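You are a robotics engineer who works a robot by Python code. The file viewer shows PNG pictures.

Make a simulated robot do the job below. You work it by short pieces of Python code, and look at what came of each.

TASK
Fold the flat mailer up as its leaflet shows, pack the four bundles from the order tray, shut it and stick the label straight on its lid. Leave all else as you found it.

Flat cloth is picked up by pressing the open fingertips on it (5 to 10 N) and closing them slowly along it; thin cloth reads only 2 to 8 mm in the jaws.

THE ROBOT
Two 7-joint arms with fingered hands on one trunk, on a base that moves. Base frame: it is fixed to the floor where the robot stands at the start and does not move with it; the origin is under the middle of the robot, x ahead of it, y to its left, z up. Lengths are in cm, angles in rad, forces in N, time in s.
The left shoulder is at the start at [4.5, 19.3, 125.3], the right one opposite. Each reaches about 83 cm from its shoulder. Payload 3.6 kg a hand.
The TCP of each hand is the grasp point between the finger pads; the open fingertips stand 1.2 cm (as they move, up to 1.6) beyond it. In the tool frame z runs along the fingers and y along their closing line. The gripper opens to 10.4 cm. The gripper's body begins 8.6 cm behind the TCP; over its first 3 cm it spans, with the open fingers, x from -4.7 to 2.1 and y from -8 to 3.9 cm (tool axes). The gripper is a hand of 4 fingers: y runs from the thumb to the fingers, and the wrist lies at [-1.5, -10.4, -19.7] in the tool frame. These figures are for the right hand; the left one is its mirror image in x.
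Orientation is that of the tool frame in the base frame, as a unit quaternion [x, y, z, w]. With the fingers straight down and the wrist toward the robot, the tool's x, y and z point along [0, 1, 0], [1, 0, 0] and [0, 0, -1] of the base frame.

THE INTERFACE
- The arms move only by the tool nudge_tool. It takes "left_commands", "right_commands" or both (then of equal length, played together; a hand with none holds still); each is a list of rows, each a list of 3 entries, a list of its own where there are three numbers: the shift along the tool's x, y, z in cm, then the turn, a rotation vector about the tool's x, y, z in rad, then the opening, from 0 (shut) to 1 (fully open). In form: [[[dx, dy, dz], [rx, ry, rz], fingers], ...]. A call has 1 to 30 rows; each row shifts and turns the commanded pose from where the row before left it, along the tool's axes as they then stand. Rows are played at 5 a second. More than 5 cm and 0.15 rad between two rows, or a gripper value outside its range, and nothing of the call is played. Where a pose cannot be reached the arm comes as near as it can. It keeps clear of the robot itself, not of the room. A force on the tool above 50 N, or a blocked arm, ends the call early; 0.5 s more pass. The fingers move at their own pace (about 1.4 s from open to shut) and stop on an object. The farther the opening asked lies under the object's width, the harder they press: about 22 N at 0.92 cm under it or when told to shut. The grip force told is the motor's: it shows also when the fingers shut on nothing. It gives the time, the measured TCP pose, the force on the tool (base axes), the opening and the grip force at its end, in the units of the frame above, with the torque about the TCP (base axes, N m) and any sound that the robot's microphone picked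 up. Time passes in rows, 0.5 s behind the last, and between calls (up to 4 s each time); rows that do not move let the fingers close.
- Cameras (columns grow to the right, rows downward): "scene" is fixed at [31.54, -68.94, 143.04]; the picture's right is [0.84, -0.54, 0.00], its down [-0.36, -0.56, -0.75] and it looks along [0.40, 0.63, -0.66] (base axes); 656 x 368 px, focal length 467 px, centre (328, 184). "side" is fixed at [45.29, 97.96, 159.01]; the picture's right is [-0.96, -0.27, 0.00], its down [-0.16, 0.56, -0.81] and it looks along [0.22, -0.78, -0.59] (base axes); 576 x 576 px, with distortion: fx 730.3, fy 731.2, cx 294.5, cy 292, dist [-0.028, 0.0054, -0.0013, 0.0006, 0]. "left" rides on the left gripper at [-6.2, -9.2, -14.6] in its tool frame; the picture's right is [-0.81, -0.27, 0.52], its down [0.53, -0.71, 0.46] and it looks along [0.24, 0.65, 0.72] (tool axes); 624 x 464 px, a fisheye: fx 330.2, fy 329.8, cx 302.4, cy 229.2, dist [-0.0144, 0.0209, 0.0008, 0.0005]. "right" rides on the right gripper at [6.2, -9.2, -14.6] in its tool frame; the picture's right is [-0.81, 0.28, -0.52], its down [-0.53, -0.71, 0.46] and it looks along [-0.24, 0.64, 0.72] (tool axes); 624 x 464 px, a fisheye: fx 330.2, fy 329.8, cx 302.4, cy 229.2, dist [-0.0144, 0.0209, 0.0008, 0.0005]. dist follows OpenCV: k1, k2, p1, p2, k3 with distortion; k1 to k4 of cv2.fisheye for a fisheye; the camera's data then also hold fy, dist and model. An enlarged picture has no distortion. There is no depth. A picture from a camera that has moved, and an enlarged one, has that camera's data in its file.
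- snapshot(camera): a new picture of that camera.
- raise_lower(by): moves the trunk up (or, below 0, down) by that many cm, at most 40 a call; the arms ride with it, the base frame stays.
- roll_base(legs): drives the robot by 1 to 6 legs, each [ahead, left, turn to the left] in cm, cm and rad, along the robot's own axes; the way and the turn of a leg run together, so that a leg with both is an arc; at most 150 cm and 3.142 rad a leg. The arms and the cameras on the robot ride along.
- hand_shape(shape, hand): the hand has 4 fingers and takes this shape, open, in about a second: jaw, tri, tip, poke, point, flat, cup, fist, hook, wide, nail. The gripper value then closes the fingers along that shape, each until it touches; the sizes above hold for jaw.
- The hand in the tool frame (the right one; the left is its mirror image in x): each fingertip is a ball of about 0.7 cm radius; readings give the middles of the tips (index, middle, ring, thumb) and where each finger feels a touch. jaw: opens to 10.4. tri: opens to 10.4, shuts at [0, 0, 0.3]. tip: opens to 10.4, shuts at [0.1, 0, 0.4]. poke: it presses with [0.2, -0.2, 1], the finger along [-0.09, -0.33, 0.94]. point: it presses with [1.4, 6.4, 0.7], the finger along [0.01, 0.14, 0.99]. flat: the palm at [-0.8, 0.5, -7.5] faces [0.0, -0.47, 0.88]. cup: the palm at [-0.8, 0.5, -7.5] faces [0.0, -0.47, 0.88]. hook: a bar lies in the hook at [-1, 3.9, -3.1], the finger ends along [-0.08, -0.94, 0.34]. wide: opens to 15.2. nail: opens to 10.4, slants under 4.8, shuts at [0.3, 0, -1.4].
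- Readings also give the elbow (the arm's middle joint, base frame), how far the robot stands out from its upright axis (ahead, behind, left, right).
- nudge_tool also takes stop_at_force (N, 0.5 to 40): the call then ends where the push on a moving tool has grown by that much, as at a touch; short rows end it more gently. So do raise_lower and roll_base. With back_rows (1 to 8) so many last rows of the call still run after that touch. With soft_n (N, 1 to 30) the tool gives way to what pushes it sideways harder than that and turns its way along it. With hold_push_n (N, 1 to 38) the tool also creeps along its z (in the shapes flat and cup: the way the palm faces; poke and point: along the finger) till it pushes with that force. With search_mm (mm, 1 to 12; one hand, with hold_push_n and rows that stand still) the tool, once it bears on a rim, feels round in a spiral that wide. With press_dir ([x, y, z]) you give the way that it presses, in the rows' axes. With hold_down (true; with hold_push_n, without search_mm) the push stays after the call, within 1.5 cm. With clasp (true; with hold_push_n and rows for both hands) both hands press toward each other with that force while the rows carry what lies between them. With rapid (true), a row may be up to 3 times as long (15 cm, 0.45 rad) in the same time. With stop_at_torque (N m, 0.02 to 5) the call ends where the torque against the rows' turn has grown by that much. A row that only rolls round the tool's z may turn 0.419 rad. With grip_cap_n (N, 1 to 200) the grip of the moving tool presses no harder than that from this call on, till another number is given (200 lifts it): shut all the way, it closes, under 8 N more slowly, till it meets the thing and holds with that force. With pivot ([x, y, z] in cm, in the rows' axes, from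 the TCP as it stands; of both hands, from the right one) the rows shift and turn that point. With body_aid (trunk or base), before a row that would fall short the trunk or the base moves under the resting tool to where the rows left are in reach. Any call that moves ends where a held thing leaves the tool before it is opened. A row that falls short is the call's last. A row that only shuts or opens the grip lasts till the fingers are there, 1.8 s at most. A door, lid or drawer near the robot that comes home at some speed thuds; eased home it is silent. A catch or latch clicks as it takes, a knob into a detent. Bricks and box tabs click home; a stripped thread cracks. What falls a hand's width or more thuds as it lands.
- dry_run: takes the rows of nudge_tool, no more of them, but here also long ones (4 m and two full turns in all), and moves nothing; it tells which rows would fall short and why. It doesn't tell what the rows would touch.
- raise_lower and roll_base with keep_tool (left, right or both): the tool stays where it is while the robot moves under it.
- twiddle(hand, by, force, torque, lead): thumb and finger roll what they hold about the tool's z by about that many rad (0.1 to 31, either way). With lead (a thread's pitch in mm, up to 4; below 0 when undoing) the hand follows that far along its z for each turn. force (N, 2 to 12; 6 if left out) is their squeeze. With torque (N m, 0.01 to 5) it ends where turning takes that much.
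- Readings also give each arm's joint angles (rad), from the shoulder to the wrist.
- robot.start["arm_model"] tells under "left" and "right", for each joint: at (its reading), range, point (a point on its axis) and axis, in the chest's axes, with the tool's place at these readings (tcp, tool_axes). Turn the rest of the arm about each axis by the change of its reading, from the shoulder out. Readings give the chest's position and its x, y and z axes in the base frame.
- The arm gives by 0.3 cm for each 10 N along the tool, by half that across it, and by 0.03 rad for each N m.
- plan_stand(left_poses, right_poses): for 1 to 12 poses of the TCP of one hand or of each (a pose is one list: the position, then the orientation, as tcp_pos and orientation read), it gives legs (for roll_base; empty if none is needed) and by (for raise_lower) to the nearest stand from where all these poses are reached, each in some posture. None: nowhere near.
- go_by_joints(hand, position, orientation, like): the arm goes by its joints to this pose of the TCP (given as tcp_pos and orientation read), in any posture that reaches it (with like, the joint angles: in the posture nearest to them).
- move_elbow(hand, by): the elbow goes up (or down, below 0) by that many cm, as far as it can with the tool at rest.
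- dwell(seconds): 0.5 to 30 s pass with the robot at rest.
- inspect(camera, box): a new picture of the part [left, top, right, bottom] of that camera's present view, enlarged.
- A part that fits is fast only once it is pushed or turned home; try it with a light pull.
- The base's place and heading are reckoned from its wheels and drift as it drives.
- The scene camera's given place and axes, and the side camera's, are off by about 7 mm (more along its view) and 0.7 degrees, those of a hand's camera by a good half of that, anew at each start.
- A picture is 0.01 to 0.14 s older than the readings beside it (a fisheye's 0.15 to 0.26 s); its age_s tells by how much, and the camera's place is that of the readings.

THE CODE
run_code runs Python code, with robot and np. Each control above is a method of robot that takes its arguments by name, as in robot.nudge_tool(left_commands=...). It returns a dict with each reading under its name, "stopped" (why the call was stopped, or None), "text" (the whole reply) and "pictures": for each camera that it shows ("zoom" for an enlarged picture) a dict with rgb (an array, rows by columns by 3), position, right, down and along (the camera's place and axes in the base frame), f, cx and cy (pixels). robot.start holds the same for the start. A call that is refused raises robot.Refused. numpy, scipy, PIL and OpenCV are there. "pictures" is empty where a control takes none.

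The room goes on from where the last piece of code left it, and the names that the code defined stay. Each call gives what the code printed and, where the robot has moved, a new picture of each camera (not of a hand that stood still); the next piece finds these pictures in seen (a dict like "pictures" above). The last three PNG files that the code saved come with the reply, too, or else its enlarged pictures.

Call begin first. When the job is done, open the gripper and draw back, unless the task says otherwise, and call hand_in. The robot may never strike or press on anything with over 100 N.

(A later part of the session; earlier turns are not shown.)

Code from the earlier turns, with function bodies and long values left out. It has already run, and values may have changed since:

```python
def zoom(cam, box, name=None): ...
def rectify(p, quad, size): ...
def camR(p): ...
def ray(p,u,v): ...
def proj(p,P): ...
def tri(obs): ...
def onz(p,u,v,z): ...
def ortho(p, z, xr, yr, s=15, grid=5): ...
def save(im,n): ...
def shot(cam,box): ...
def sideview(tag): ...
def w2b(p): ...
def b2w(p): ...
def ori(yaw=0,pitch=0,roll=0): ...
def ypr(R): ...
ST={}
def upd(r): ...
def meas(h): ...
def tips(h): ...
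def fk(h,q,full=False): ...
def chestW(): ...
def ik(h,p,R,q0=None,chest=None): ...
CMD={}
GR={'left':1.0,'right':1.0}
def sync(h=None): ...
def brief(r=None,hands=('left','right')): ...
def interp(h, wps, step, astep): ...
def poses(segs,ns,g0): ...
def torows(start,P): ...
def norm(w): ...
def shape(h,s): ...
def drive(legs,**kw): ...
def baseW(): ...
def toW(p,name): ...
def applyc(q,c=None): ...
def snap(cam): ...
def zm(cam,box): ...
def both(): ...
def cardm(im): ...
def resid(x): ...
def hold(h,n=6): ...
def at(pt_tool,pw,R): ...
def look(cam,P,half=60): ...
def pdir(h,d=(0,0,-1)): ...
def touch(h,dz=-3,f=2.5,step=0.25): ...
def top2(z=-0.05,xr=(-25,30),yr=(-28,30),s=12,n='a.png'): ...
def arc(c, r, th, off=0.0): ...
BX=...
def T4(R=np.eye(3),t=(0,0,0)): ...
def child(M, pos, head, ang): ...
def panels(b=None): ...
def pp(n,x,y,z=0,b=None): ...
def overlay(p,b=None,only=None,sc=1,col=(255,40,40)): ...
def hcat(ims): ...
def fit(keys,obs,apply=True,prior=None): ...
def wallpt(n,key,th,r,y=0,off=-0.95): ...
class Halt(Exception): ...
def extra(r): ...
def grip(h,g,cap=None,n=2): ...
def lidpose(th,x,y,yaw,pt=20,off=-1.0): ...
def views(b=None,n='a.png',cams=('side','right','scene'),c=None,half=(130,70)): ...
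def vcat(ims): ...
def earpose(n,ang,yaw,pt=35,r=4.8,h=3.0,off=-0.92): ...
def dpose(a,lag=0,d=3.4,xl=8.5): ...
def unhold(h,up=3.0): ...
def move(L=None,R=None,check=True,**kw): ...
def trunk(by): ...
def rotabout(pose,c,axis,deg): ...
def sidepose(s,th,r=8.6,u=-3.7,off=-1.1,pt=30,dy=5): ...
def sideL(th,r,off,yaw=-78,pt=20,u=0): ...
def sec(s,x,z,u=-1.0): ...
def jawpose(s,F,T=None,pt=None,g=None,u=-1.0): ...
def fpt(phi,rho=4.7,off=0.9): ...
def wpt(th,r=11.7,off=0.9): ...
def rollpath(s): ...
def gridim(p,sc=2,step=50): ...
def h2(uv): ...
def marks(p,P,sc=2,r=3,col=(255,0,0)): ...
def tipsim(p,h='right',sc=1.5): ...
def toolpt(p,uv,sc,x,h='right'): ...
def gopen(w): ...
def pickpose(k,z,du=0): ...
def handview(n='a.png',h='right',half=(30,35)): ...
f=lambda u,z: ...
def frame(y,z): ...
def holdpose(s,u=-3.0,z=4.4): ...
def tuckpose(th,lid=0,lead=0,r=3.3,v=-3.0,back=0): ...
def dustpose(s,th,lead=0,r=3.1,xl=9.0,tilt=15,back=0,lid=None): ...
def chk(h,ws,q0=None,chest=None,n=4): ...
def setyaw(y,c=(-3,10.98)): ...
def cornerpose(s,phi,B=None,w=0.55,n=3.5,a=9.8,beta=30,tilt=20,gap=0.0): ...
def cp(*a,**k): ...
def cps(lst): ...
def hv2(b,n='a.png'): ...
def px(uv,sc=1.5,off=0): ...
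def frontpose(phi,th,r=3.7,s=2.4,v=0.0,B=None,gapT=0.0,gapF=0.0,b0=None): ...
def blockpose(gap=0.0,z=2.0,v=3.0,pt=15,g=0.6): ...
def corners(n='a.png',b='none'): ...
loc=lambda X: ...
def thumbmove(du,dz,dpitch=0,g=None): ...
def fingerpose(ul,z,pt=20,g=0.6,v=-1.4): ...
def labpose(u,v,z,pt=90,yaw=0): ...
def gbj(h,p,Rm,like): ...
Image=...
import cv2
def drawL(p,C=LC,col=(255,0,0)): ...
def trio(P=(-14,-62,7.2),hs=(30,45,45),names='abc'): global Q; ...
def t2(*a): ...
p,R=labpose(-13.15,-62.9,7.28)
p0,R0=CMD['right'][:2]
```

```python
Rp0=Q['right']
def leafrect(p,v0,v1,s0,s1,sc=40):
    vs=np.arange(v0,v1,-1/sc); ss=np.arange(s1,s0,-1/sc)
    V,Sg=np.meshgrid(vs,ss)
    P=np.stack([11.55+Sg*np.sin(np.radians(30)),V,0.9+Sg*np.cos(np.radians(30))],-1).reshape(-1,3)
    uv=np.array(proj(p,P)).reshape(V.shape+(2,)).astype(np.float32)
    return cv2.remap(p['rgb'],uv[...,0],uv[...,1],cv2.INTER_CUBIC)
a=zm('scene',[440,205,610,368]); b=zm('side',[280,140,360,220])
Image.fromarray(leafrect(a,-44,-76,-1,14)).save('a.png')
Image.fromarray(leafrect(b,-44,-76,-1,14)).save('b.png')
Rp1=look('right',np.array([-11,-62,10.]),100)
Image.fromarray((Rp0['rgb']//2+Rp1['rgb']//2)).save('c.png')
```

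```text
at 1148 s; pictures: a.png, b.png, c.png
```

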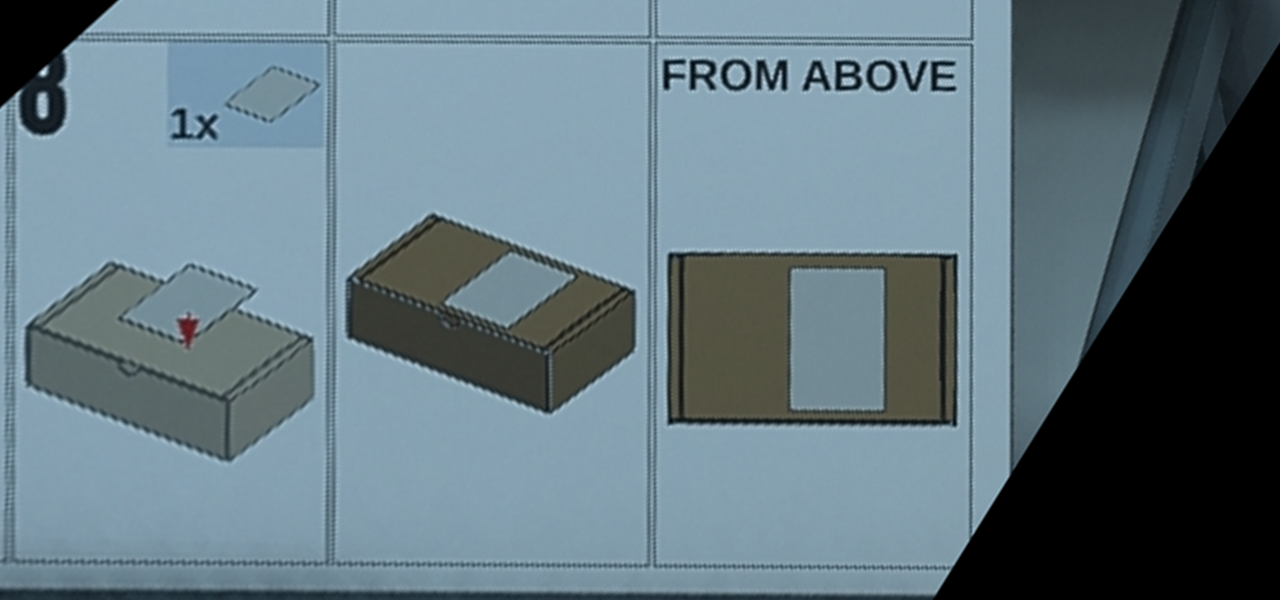

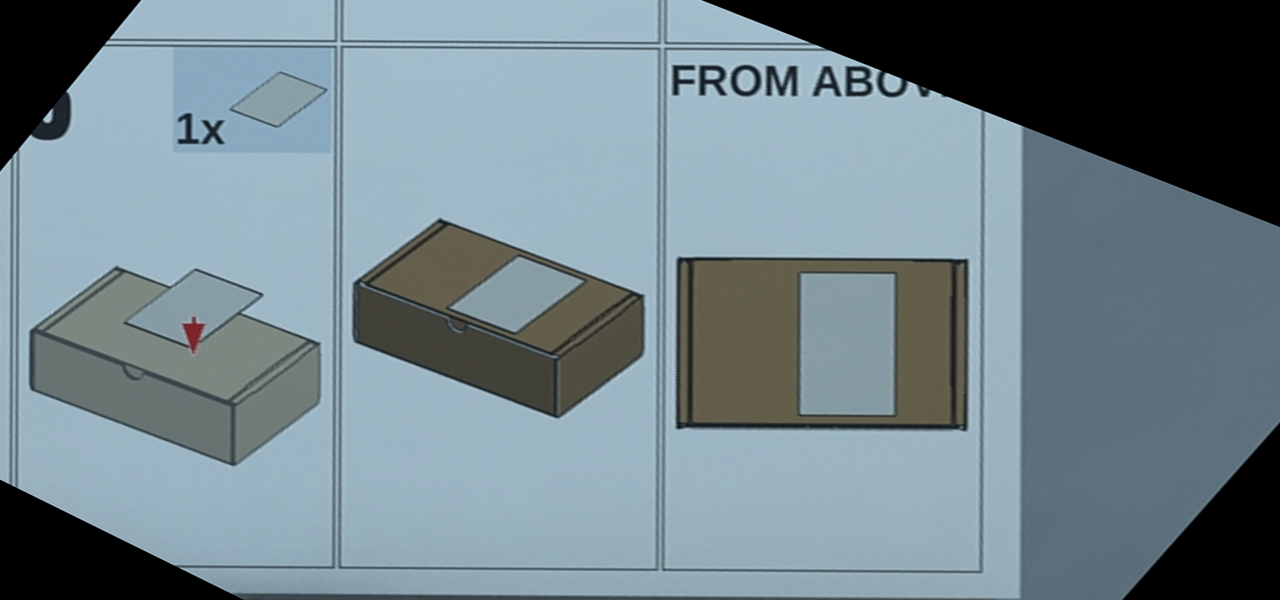

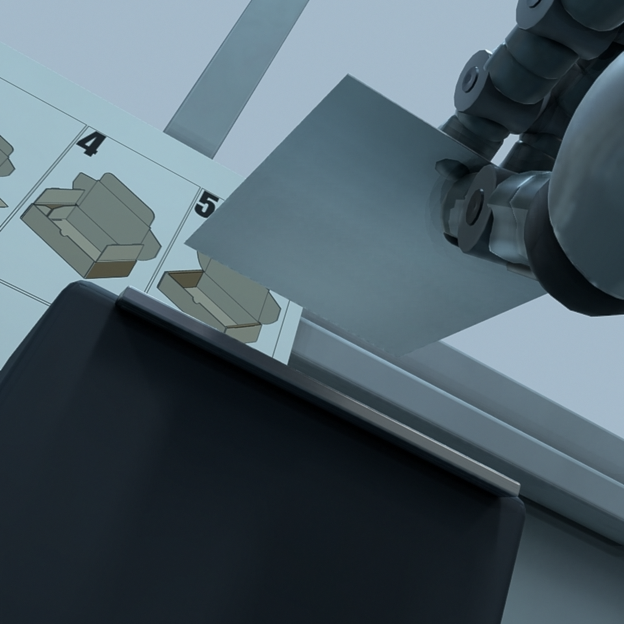

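```python
p0,R0=CMD['right'][:2]
move(R=(p0+np.array([0,0,2.5]),R0),step=0.6)
drive([[0,47,0]])
brief(); print(baseW())
```

```text
R [-15.49 -62.9   13.67] ypr [ 26.  90. -26.] F [ 0.3 -0.1 -0.5] w 0.01 gf 9.8 dcmd [-0.01  0.    0.23] {'touch': [[0.73, 0.05, 0.3], [-0.87, 0.11, 0.28], None, [-0.02, 0.0, 0.18]]}
[9.21, 42.1, -0.274] None
L [-32.6   39.05  12.03] ypr [-25.  50.  -0.] F [0.2 0.1 0.3] w 4.17 gf 0.2 dcmd [0. 0. 0.] 
R [-15.56 -16.36  13.82] ypr [ 8. 90. -8.] F [0.3 0.3 0.1] w 0.01 gf 10.1 dcmd [0. 0. 0.] {'touch': [[0.8, 0.1, 0.23], [-0.93, 0.11, 0.33], None, [-0.07, 0.07, 0.39]]}
(array([-77.57,  10.03]), -0.007500000000000007)
at 1154 s; pictures: scene, right, left, side
```

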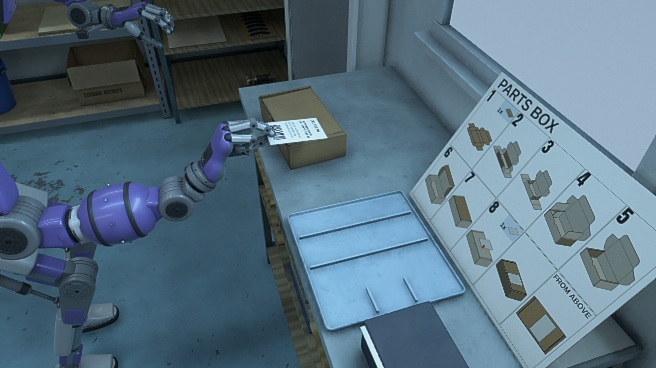

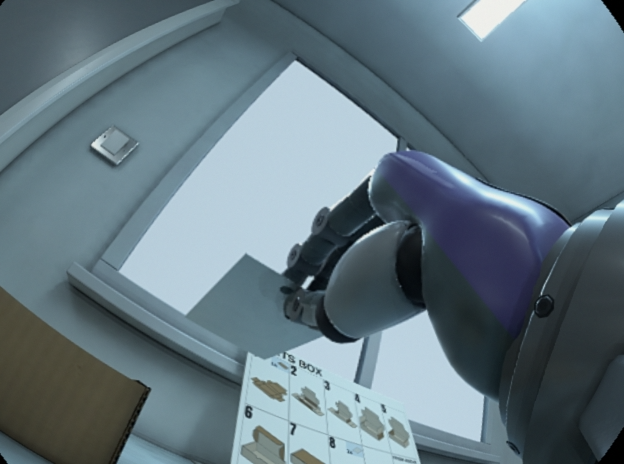

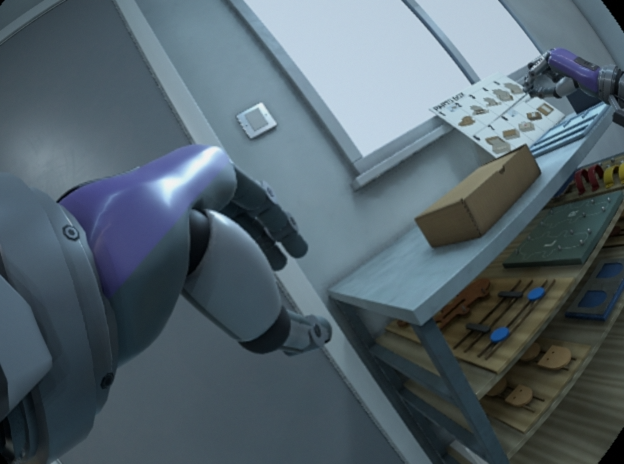

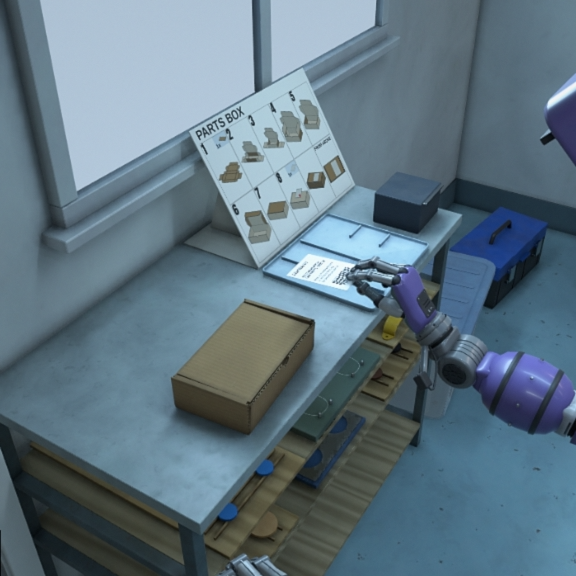

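```python
drive([[9,0,0]],keep_tool='right')
brief(); print(baseW(), ST['right_joint angles'], ST['left_joint angles'], ST['stands out'])
ql=np.array(ST['left_joint angles'])
for yaw in [-30,-50,-70,-87]:
    for pt in [20,35,50]:
        r=ik('left',np.array([0.5,-2,7.]),ori(yaw,pt,0),ql)
        print(yaw,pt,np.round(r[0],2),round(r[1],2),np.round(r[2][3],0),np.round(r[2][5],0))
```

```text
[17.87, 39.77, -0.275] None
L [-23.63  39.05  12.06] ypr [-25.  50.  -0.] F [-0.2  0.5 -0.2] w 4.17 gf 0.2 dcmd [0. 0. 0.] 
R [-15.6  -16.29  13.69] ypr [ 7. 90. -8.] F [-0.7  0.3 -0.5] w 0.01 gf 10.0 dcmd [0. 0. 0.] {'touch': [[0.86, 0.06, 0.32], [-0.89, 0.11, 0.23], None, [-0.05, 0.12, 0.36]]}
(array([-68.6 ,  10.06]), -0.008500000000000008) [0.358, 0.197, 0.098, 1.902, 0.164, 0.513, 0.061] [0.222, 1.958, -0.654, 2.231, 1.625, 1.016, -0.237] [54.6, 27.9, 56.0, 33.1]
-30 20 [-1.13  2.55  1.23  1.65  2.84  0.41 -1.19] 14.08 [-33.  44.  28.] [-19.  22.  17.]
-30 35 [ 1.28 -0.01 -0.68  1.33  0.15 -0.65  0.29] 0.01 [-38.  27.  11.] [-16.   9.  17.]
-30 50 [ 1.06 -0.17 -0.39  1.31  0.3  -0.31 -0.25] 0.01 [-44.  22.   7.] [-18.  10.  12.]
-50 20 [-1.13  2.55  1.43  1.6   0.93 -0.3   0.58] 11.06 [-33.  44.  29.] [-16.  21.  23.]
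-50 35 [ 1.61  0.23 -1.15  1.15  1.18 -0.34 -0.21] 0.0 [-33.  33.  18.] [-11.  14.  17.]
-50 50 [ 1.36  0.16 -0.83  1.12  1.8  -0.25 -1.16] 0.01 [-37.  31.  13.] [-12.  16.  12.]
-70 20 [-1.13  2.55  1.44  1.5   2.01 -0.31 -0.67] 12.15 [-33.  44.  29.] [-14.  23.  23.]
-70 35 [-1.13  2.55  1.35  1.47 -0.03  0.2   1.4 ] 10.87 [-33.  44.  29.] [-14.  24.  20.]
-70 50 [ 1.56 -0.02 -0.6   0.53  2.08 -0.9  -1.69] 0.02 [-33.  26.  18.] [-6. 19. 12.]
-87 20 [-1.13  2.55  1.46  1.44  2.4  -0.5  -1.2 ] 14.37 [-33.  44.  29.] [-12.  24.  23.]
-87 35 [-1.13  2.55  1.37  1.39 -0.15  0.48  1.42] 13.56 [-33.  44.  29.] [-12.  26.  20.]
-87 50 [ 1.74 -0.07 -0.83  0.2   2.34 -1.21 -1.84] 4.03 [-31.  24.  23.] [-4. 20. 13.]
at 1156 s; pictures: scene, right, left, side
```

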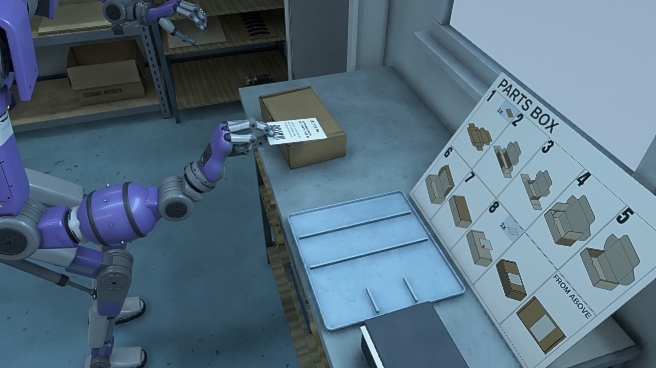

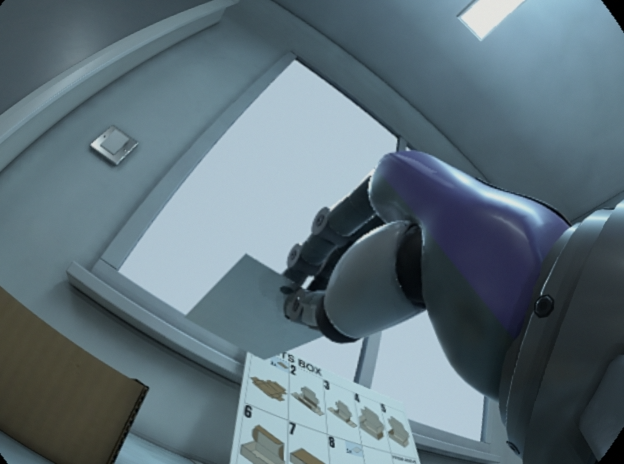

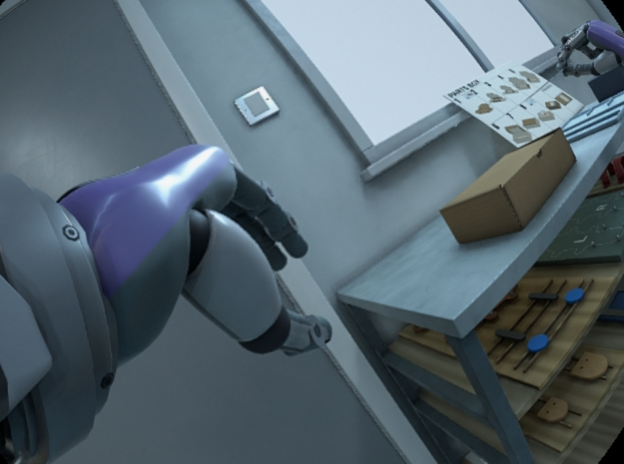

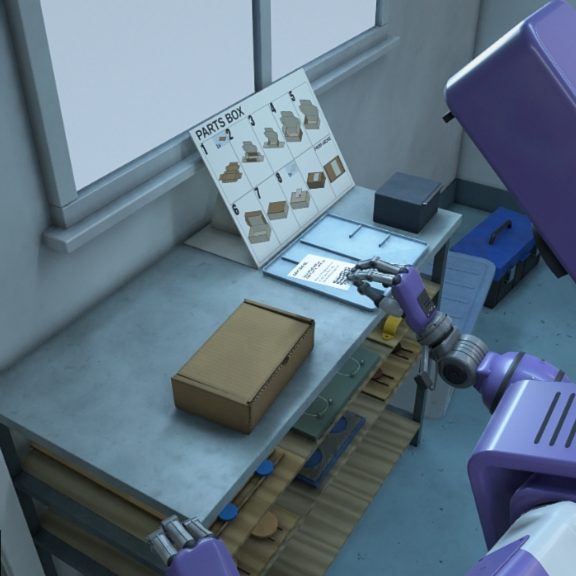

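```python
drive([[5,0,0]],keep_tool='right')
print(baseW())
def boxW(lu,lv,z=0):
    a=np.radians(BX['yaw'])
    return np.array([BX['u']+lu*np.cos(a)-lv*np.sin(a),BX['v']+lu*np.sin(a)+lv*np.cos(a),z])
P=boxW(-4.3,-1.92,13.5)
p,R=labpose(*P,pt=78,yaw=BX['yaw'])
move(R=(p,R),step=1.2)
P=boxW(-4.3,-1.92,11.2)
p,R=labpose(*P,pt=78,yaw=BX['yaw'])
move(R=(p,R),step=0.6,still=1)
print(ST['right_joint angles'])
def duo(c=(-4.6,-1,6.5),hs=(75,50)):
    global Q
    Q={'side':look('side',np.array(c,float),hs[0]),'scene':look('scene',np.array(c,float),hs[1])}
    for (k,p),n in zip(Q.items(),'ab'):
        im=p['rgb']; f=2 if k=='side' else 3
        Image.fromarray(im).resize((im.shape[1]*f,im.shape[0]*f),Image.LANCZOS).save(n+'.png')
    print({k:p['rgb'].shape for k,p in Q.items()})
duo()
```

```text
[22.89, 37.77, -0.274] None
(array([-63.23,   9.45]), -0.007500000000000007)
R [-9.36 -2.54 13.63] ypr [ 4. 78. -1.] F [-0.5  1.2 -0.8] w 0.01 gf 10.0 dcmd [ 0.2   0.01 -0.06] {'touch': [[0.88, 0.11, 0.3], [-0.93, 0.11, 0.22], None, [-0.18, 0.06, 0.29]]}
R [-9.19 -2.59 11.29] ypr [ 4. 78. -1.] F [-0.3 -0.3 -1.2] w 0.01 gf 9.8 dcmd [ 0.03  0.07 -0.02] {'touch': [[0.7, 0.08, 0.38], [-0.88, 0.05, 0.31], None, [-0.12, -0.04, 0.29]]}
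[0.365, -0.028, -0.133, 1.984, 0.133, 0.232, -0.208]
{'side': (576, 576, 3), 'scene': (368, 656, 3)}
at 1162 s; pictures: scene, right, left, side, a.png, b.png
```

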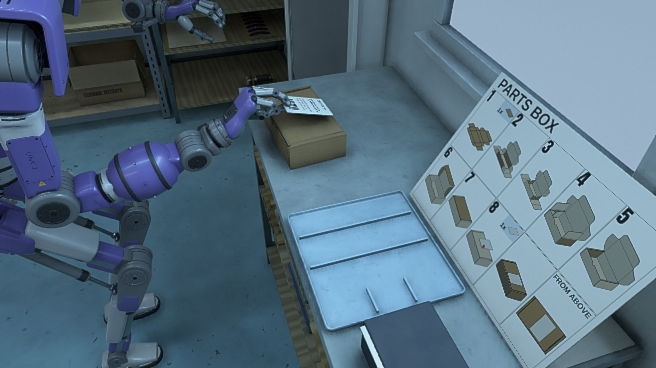

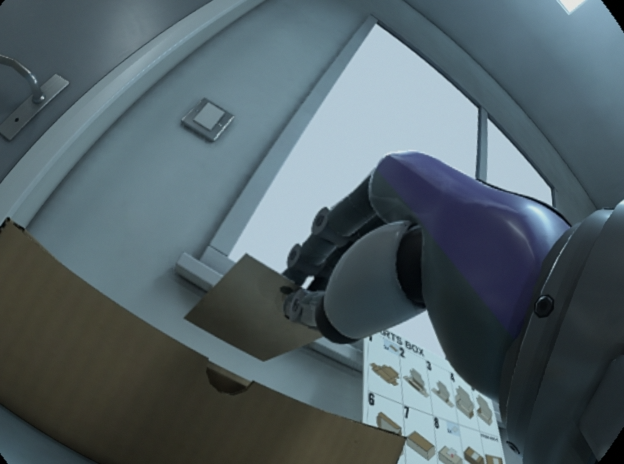

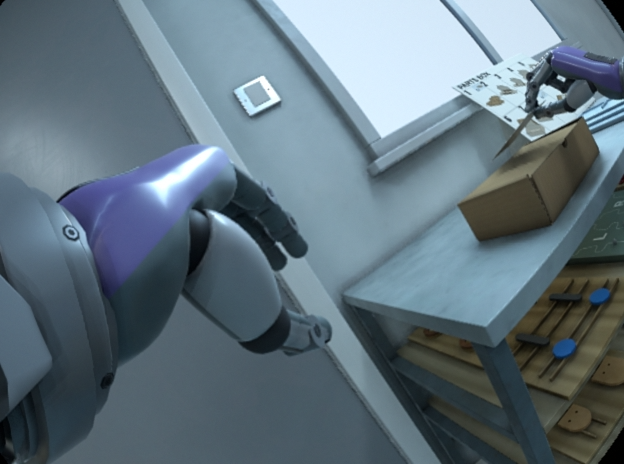

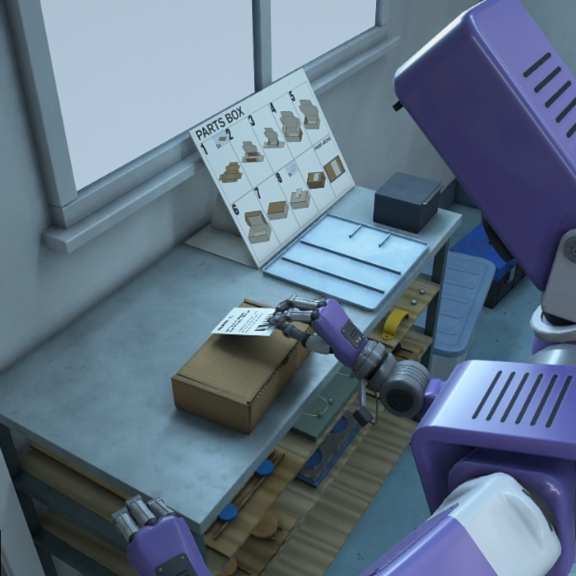

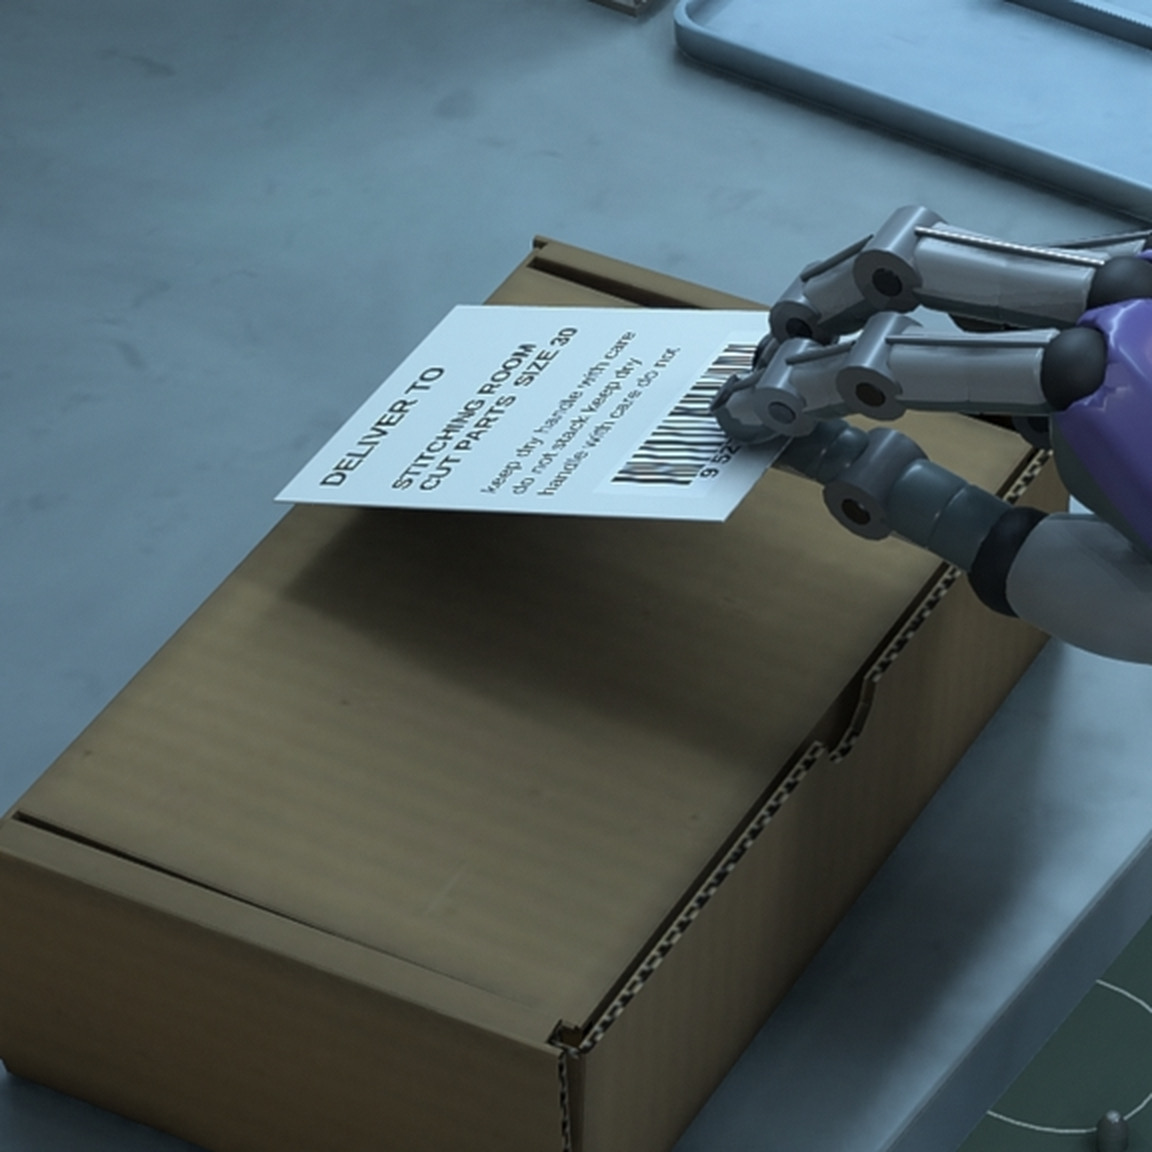

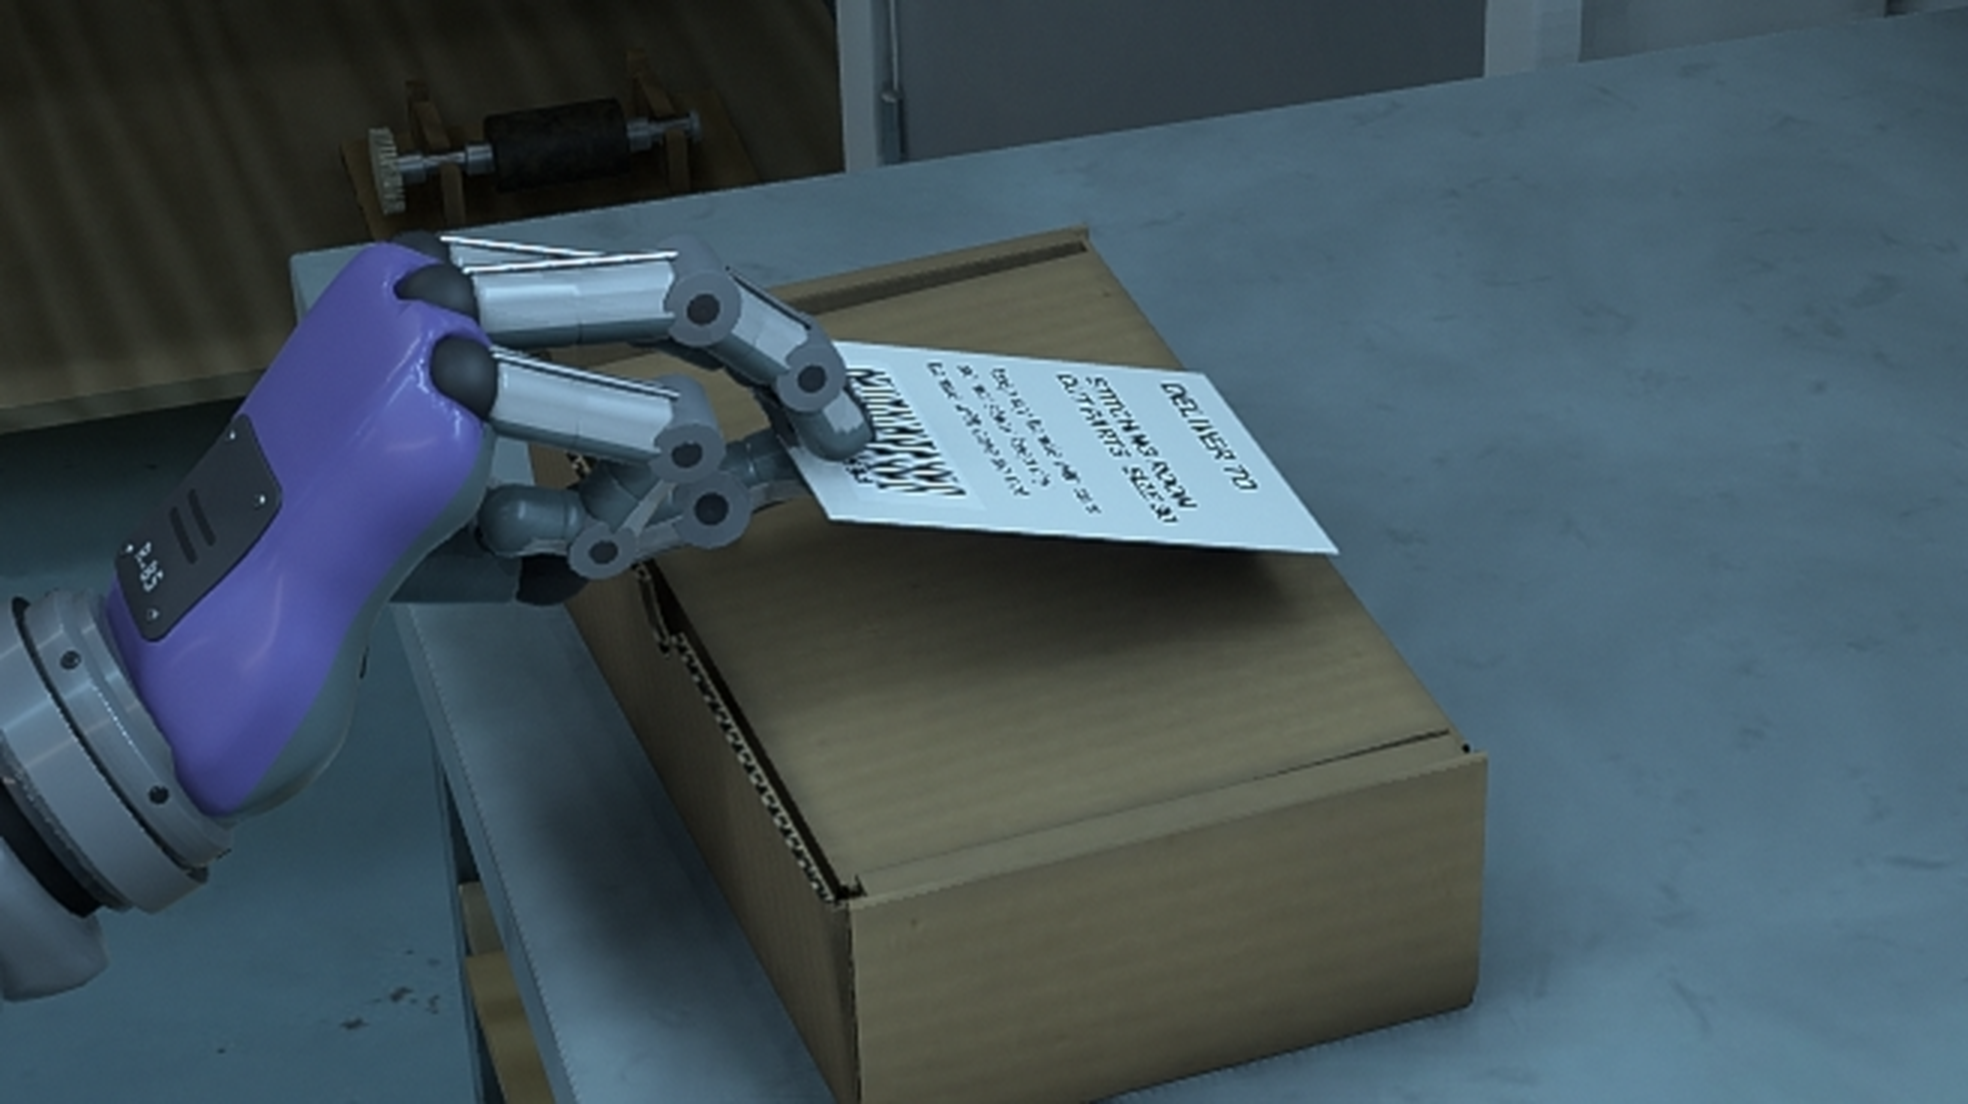

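```python
from scipy.optimize import least_squares
from scipy.spatial.transform import Rotation as Rot
S,C=Q['side'],Q['scene']
def sp(x,y): return (S,(x+0.5)/2-0.5,(y+0.5)/2-0.5)
def cp(x,y): return (C,(x+0.5)/3-0.5,(y+0.5)/3-0.5)
def toL(P):
    a=np.radians(BX['yaw']); d=np.array(P)-np.array([BX['u'],BX['v'],0])
    return np.round(np.array([d[0]*np.cos(a)+d[1]*np.sin(a),-d[0]*np.sin(a)+d[1]*np.cos(a),d[2]]),2)
for n,o in dict(farL=[sp(275,500),cp(1203,373)],farR=[sp(456,306),cp(1338,553)],BRtop=[sp(535,236),cp(1488,755)],slitL=[sp(15,815),cp(1085,246)],slitR=[sp(530,260),cp(1447,733)],notchR=[sp(876,678),cp(677,634)]).items():
    P,e=tri(o); print(n,toL(P),e)
LK=dict(farL=(5.7,3.8),farR=(5.7,-3.8),nearL=(-5.7,3.8),nearR=(-5.7,-3.8))
def labfit(obs,x0=None):
    def pts(x): 
        Rm=Rot.from_euler('ZYX',x[3:6],degrees=True).as_matrix()
        return {k:x[:3]+Rm@np.array([a,b,0]) for k,(a,b) in LK.items()}
    def res(x):
        P=pts(x); return np.concatenate([np.array(proj(p,P[k])).reshape(2)-np.array([u,v]) for k,(p,u,v) in obs])
    r=least_squares(res,np.array([-4.5,-2.3,9,3,16,0.]))
    P=pts(r.x)
    print('centre',toL(r.x[:3]),'yaw-box',round(r.x[3]-BX['yaw'],2),'tilt',round(r.x[4],2),'roll',round(r.x[5],2),'res',np.round(r.fun,1))
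    for k in P: print(' ',k,toL(P[k]))
    return r.x,P
x,LP=labfit([('farL',sp(275,500)),('farL',cp(1203,373)),('farR',sp(456,306)),('farR',cp(1338,553)),('nearL',sp(724,520)),('nearR',cp(830,518))])
for z in [6.2,6.4]:
    print('z',z)
    for n,o in dict(sFL=sp(560,1055),sBR=sp(535,236),sb1=sp(0,822),sb2=sp(290,512),sb3=sp(487,302),sb4=sp(530,252),cFR=cp(850,907),cBR=cp(1488,755),cBL=cp(1087,227),cb1=cp(1090,250),cb2=cp(1180,368),cb3=cp(1328,556),cb4=cp(1468,745)).items():
        print('  ',n,toL(onz(*o,z)))
```

```text
farL [5.85 1.82 8.18] [0.04 0.04]
farR [ 5.98 -5.71  8.18] [0.02 0.02]
BRtop [  7.17 -10.94   6.27] [0.02 0.02]
slitL [ 6.36 10.82  6.35] [0.03 0.03]
slitR [ 6.7  -9.99  6.33] [0.02 0.02]
notchR [-6.93 -0.96  6.25] [0.06 0.06]
centre [ 0.49 -2.03  9.89] yaw-box 0.93 tilt 17.73 roll -0.05 res [-1.2  0.3 -0.5  0.4  0.2 -0.6  0.   0.5  0.4 -0.2 -0.4  0. ]
  farL [5.86 1.86 8.16]
  farR [ 5.98 -5.74  8.16]
  nearL [-5.    1.68 11.63]
  nearR [-4.87 -5.92 11.63]
z 6.2
   sFL [-6.74 11.48  6.2 ]
   sBR [  7.19 -11.     6.2 ]
   sb1 [ 6.57 11.02  6.2 ]
   sb2 [6.74 0.04 6.2 ]
   sb3 [ 6.86 -8.34  6.2 ]
   sb4 [  6.97 -10.41   6.2 ]
   cFR [ -6.38 -11.08   6.2 ]
   cBR [  7.23 -10.83   6.2 ]
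   cBL [ 6.82 11.9   6.2 ]
   cb1 [ 6.52 10.88  6.2 ]
   cb2 [6.64 5.3  6.2 ]
   cb3 [ 6.91 -2.93  6.2 ]
   cb4 [  6.99 -10.37   6.2 ]
z 6.4
   sFL [-6.85 11.66  6.4 ]
   sBR [  7.04 -10.77   6.4 ]
   sb1 [ 6.42 11.2   6.4 ]
   sb2 [6.6  0.24 6.4 ]
   sb3 [ 6.72 -8.11  6.4 ]
   sb4 [  6.83 -10.19   6.4 ]
   cFR [ -6.45 -11.34   6.4 ]
   cBR [  7.12 -11.09   6.4 ]
   cBL [ 6.7  11.57  6.4 ]
   cb1 [ 6.41 10.56  6.4 ]
   cb2 [6.53 4.99 6.4 ]
   cb3 [ 6.8  -3.22  6.4 ]
   cb4 [  6.88 -10.63   6.4 ]
at 1162 s; pictures: none, as the robot has not moved
```

```python
c=boxW(0.18,0.29); BX['u'],BX['v']=c[0],c[1]; BX['yaw']+=1.05
print(BX['u'],BX['v'],BX['yaw'])
p0,R0=CMD['right'][:2]
a=np.radians(BX['yaw']); EU=np.array([np.cos(a),np.sin(a),0]); EV=np.array([-np.sin(a),np.cos(a),0]); EZ=np.array([0,0,1.])
move(R=(p0+0.41*EV-0.8*EZ,R0),step=0.3,still=1)
shape('left','poke')
print(ST['left_fingertips'],ST['left_gripper_width'],GR)
PK=np.array([-0.2,-0.2,1.0])
Rl=ori(-55,35,0)
ws=[(np.array([-14,30,17.]),ori(-35,40,0)),(np.array([-1,8,17.]),Rl),(at(PK,boxW(5,-1.9,12),Rl),Rl),(at(PK,boxW(5,-1.9,6.4),Rl),Rl)]
try:
    move(L=ws,dry=True,step=3)
except Exception as e: print('ERR',e)
```

```text
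-4.479678116315999 -0.031161775650502044 4.45655055389108
R [-9.34 -2.2  10.48] ypr [ 4. 78. -1.] F [0.1 0.2 0.1] w 0.01 gf 10.0 dcmd [ 0.15  0.08 -0.01] {'touch': [[0.82, 0.1, 0.36], [-0.88, 0.03, 0.33], None, [-0.1, -0.1, 0.38]]}
[[-0.33, -0.39, 0.22], [0.95, -0.44, -4.37], [2.51, -0.68, -5.16], [-1.53, 0.18, -3.62]] 0.0 {'left': 1.0, 'right': 0.0}
left hand would fall short: row 15, 16, 17, 19 (row 15: joint 2 at its end (1 is at the shoulder); short by 2.1 cm and 0.0 rad; another posture of the arm reaches the last pose; with body_aid the robot looks for a place from which the rows are in reach)
left fingertips at the last pose, as now bent (base frame): [[81.4, 10.8, 83.4], [81.6, 13.7, 87.1], [82.9, 15.0, 87.7], [79.7, 12.0, 86.8]]
at 1165 s; pictures: scene, right, left, side
```

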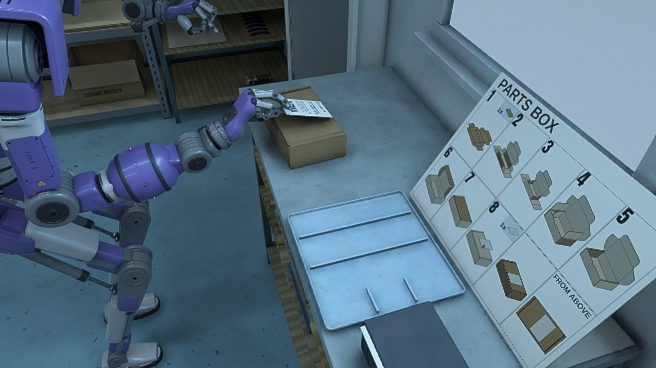

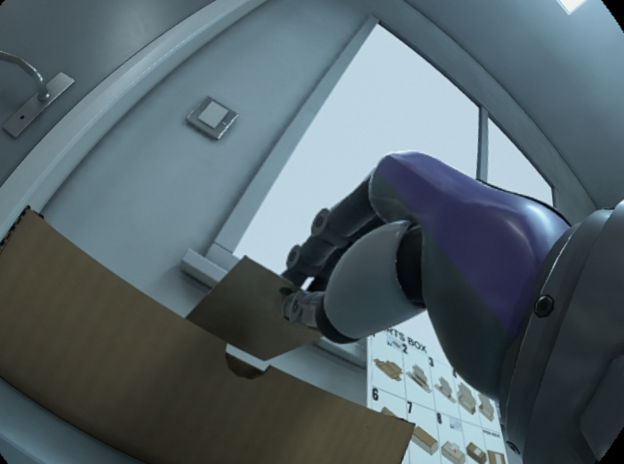

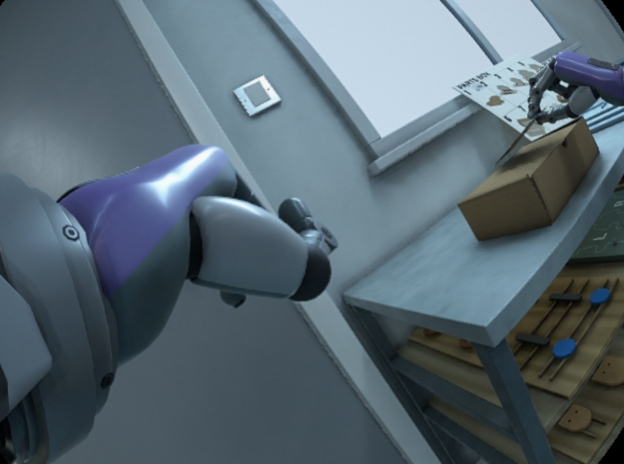

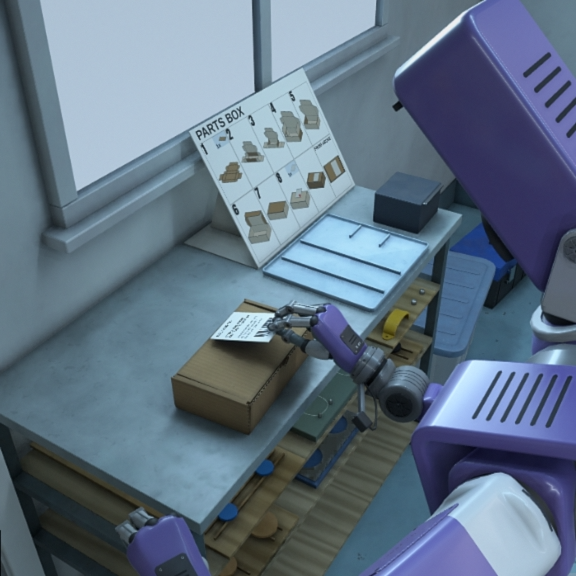

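```python
move(L=(np.array([-10,28,17.]),ori(-25,22,0)),step=2.5)
print(ST['left_joint angles'], b2w(np.array(ST['left_elbow'])))
cr=CMD['right']
r=robot.move_elbow(hand='left',by=-22); upd(r); sync()
brief(); print(ST['left_joint angles'], b2w(np.array(ST['left_elbow'])))
ws=[(np.array([-1,8,17.]),Rl),(at(PK,boxW(5,-1.9,12),Rl),Rl),(at(PK,boxW(5,-1.9,6.4),Rl),Rl)]
move(L=ws,dry=True,step=3)
```

```text
L [-9.93 28.01 17.06] ypr [-25.  22.  -0.] F [ 0.1 -0.4 -0.2] w 0.0 gf 0.0 dcmd [-0.07 -0.01 -0.06] 
[0.059, 2.534, 0.042, 2.236, 2.62, 0.45, -0.372] [-40.11  46.64  53.79]
L [-9.94 28.04 17.04] ypr [-25.  22.  -0.] F [0.9 0.1 0.7] w 0.0 gf 0.2 dcmd [0. 0. 0.] 
R [-9.34 -2.19 10.5 ] ypr [ 4. 78. -1.] F [1.5 0.7 0.4] w 0.01 gf 9.9 dcmd [0. 0. 0.] {'touch': [[0.79, 0.03, 0.27], [-0.95, -0.02, 0.39], None, [-0.09, 0.02, 0.31]]}
[0.054, 2.435, 0.103, 2.238, 2.787, 0.405, -0.604] [-40.74  48.87  52.59]
left hand would fall short: row 10, 11, 12 (row 10: joint 2, 5 at its end (1 is at the shoulder); short by 1.5 cm and 0.0 rad; another posture of the arm reaches the last pose; with body_aid the robot looks for a place from which the rows are in reach)
left fingertips at the last pose, as now bent (base frame): [[81.7, 10.4, 83.5], [81.6, 13.9, 87.3], [82.8, 15.1, 87.8], [80.3, 12.9, 86.8]]
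at 1168 s; pictures: scene, left, side
```

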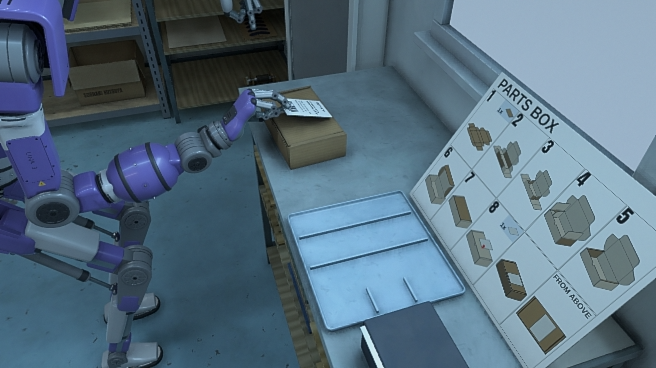

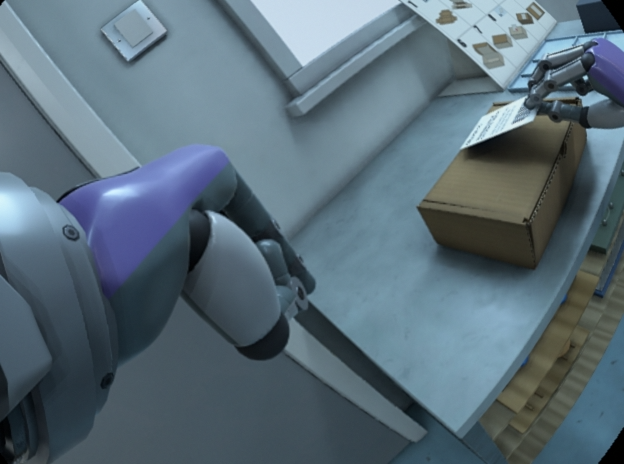

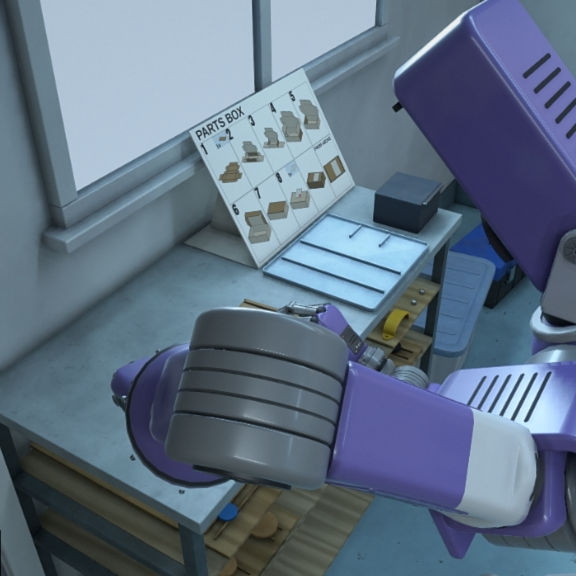

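```python
def lq(): print('   q',ST['left_joint angles'], np.round(b2w(np.array(ST['left_elbow']))))
move(L=(np.array([-10,36,14.]),ori(-10,55,0)),step=2.5); lq()
r=robot.move_elbow(hand='left',by=-20); upd(r); sync(); lq()
move(L=(np.array([-10,36,14.]),ori(-5,80,0)),step=2.5); lq()
r=robot.move_elbow(hand='left',by=-25); upd(r); sync(); lq()
brief()
```

```text
L [-9.99 35.9  14.09] ypr [-9. 55. -0.] F [-0.3  0.2 -0.4] w 0.0 gf 0.0 dcmd [-0.01  0.1  -0.09] 
   q [-0.4, 1.96, 0.18, 2.248, 2.217, 1.148, -0.675] [-43.  58.  38.]
   q [-1.117, 1.691, 1.054, 2.25, 2.21, 0.881, -0.908] [-49.  60.  31.]
L [-10.05  36.01  13.9 ] ypr [-7. 80.  3.] F [ 0.8 -0.9  1.1] w 0.0 gf 0.0 dcmd [ 0.05 -0.01  0.1 ] 
   q [-1.131, 2.025, 0.714, 2.005, 1.871, 1.63, -0.672] [-40.  56.  29.]
   q [-1.129, 2.025, 0.716, 2.005, 1.873, 1.628, -0.674] [-40.  56.  29.]
L [-10.02  35.99  13.9 ] ypr [-7. 80.  2.] F [ 0.4 -0.4 -0.3] w 0.0 gf 0.0 dcmd [0. 0. 0.] 
R [-9.35 -2.21 10.49] ypr [ 4. 78. -1.] F [-0.4  0.5 -0.4] w 0.01 gf 9.7 dcmd [0. 0. 0.] {'touch': [[0.78, 0.03, 0.27], [-0.97, -0.02, 0.26], None, [-0.07, -0.01, 0.26]]}
at 1173 s; pictures: scene, left, side
```

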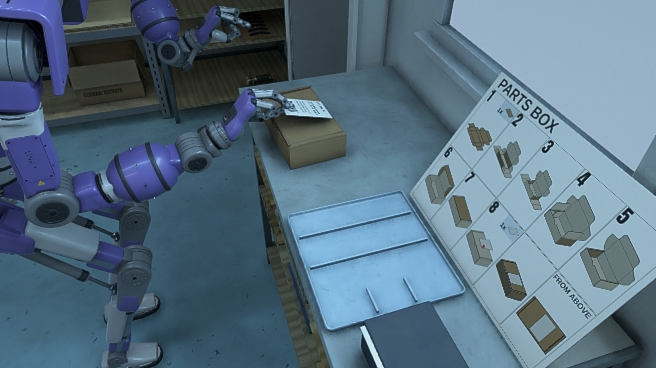

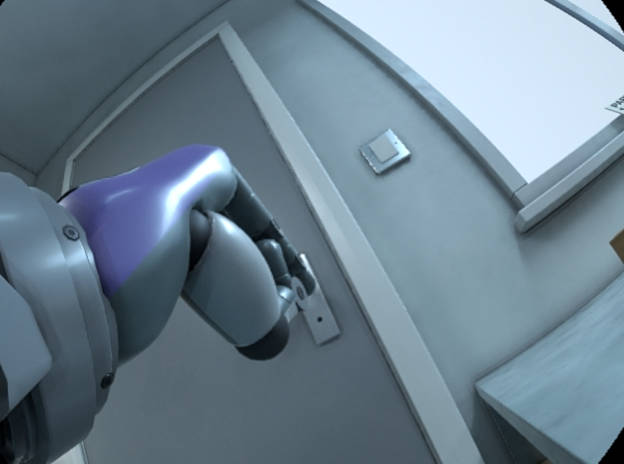

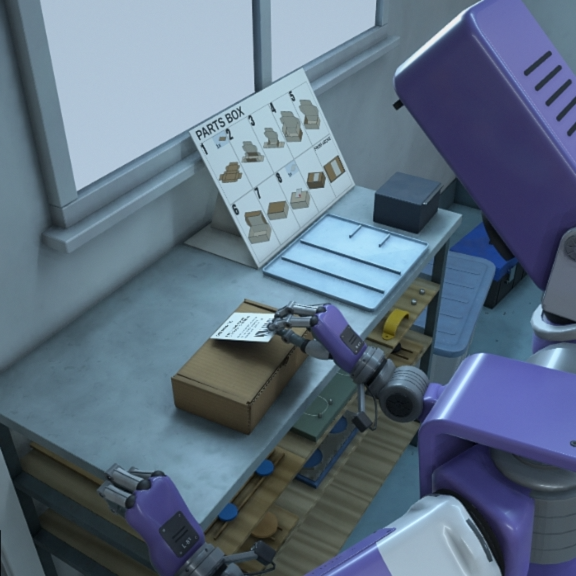

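```python
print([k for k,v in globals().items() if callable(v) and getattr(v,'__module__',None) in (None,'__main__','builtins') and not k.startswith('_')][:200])
AM=robot.start['arm_model']['left']
def FKw(q,h='left'):
    m=robot.start['arm_model'][h]
    Rm=np.eye(3); t=np.zeros(3); pts=[]
    for i in range(7):
        pt=np.array(m['point'][i]); ax=np.array(m['axis'][i])
        pts.append(Rm@pt+t)
        Ri=Rot.from_rotvec(ax/np.linalg.norm(ax)*(q[i]-m['at'][i])).as_matrix()
        t=t+Rm@(pt-Ri@pt); Rm=Rm@Ri
    tcp=Rm@np.array(m['tcp'])+t; Rt=Rm@np.array(m['tool_axes']).T
    cp_,cR=chestW()
    return cp_+cR@tcp, cR@Rt, np.array([cp_+cR@p for p in pts])
q0=np.array(ST['left_joint angles'])
print(FKw(q0)[0],ypr(FKw(q0)[1]))
q1=ik('left',np.array([-8,32,17.]),ori(-20,35,0),np.array([1.0,0.4,-0.5,1.9,0.3,-0.5,0.1]))[0]
print(q1)
for s in np.linspace(0,1,11):
    p,R,pts=FKw(q0+(q1-q0)*s); print(round(s,1),np.round(p),ypr(R),'elb',np.round(pts[3]),'wr',np.round(pts[5]))
```

```text
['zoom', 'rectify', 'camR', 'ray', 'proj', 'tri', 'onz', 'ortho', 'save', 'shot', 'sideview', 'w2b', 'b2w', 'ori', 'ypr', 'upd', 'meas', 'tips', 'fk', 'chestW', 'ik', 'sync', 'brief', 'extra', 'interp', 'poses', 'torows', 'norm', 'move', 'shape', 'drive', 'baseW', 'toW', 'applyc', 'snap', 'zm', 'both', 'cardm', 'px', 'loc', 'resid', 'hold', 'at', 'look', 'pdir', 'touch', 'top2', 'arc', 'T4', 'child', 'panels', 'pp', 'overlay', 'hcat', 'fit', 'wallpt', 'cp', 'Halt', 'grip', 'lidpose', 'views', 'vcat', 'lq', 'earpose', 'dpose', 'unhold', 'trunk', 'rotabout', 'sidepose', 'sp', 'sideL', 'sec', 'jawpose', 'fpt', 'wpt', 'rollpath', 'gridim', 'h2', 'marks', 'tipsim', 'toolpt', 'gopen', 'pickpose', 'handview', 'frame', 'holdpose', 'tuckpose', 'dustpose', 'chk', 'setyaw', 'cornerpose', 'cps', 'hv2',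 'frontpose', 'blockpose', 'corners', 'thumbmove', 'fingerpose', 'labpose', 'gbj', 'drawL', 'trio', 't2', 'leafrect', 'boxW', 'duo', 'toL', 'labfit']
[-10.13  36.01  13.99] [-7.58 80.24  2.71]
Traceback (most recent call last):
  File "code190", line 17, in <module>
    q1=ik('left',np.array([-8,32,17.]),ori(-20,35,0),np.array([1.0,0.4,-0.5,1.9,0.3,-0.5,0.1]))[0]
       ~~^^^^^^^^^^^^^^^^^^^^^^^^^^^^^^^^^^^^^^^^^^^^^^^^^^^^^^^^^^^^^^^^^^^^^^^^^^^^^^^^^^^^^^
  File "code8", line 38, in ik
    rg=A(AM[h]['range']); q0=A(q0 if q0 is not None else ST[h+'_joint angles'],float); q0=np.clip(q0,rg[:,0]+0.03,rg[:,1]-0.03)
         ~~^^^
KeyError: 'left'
at 1173 s; pictures: none, as the robot has not moved
```

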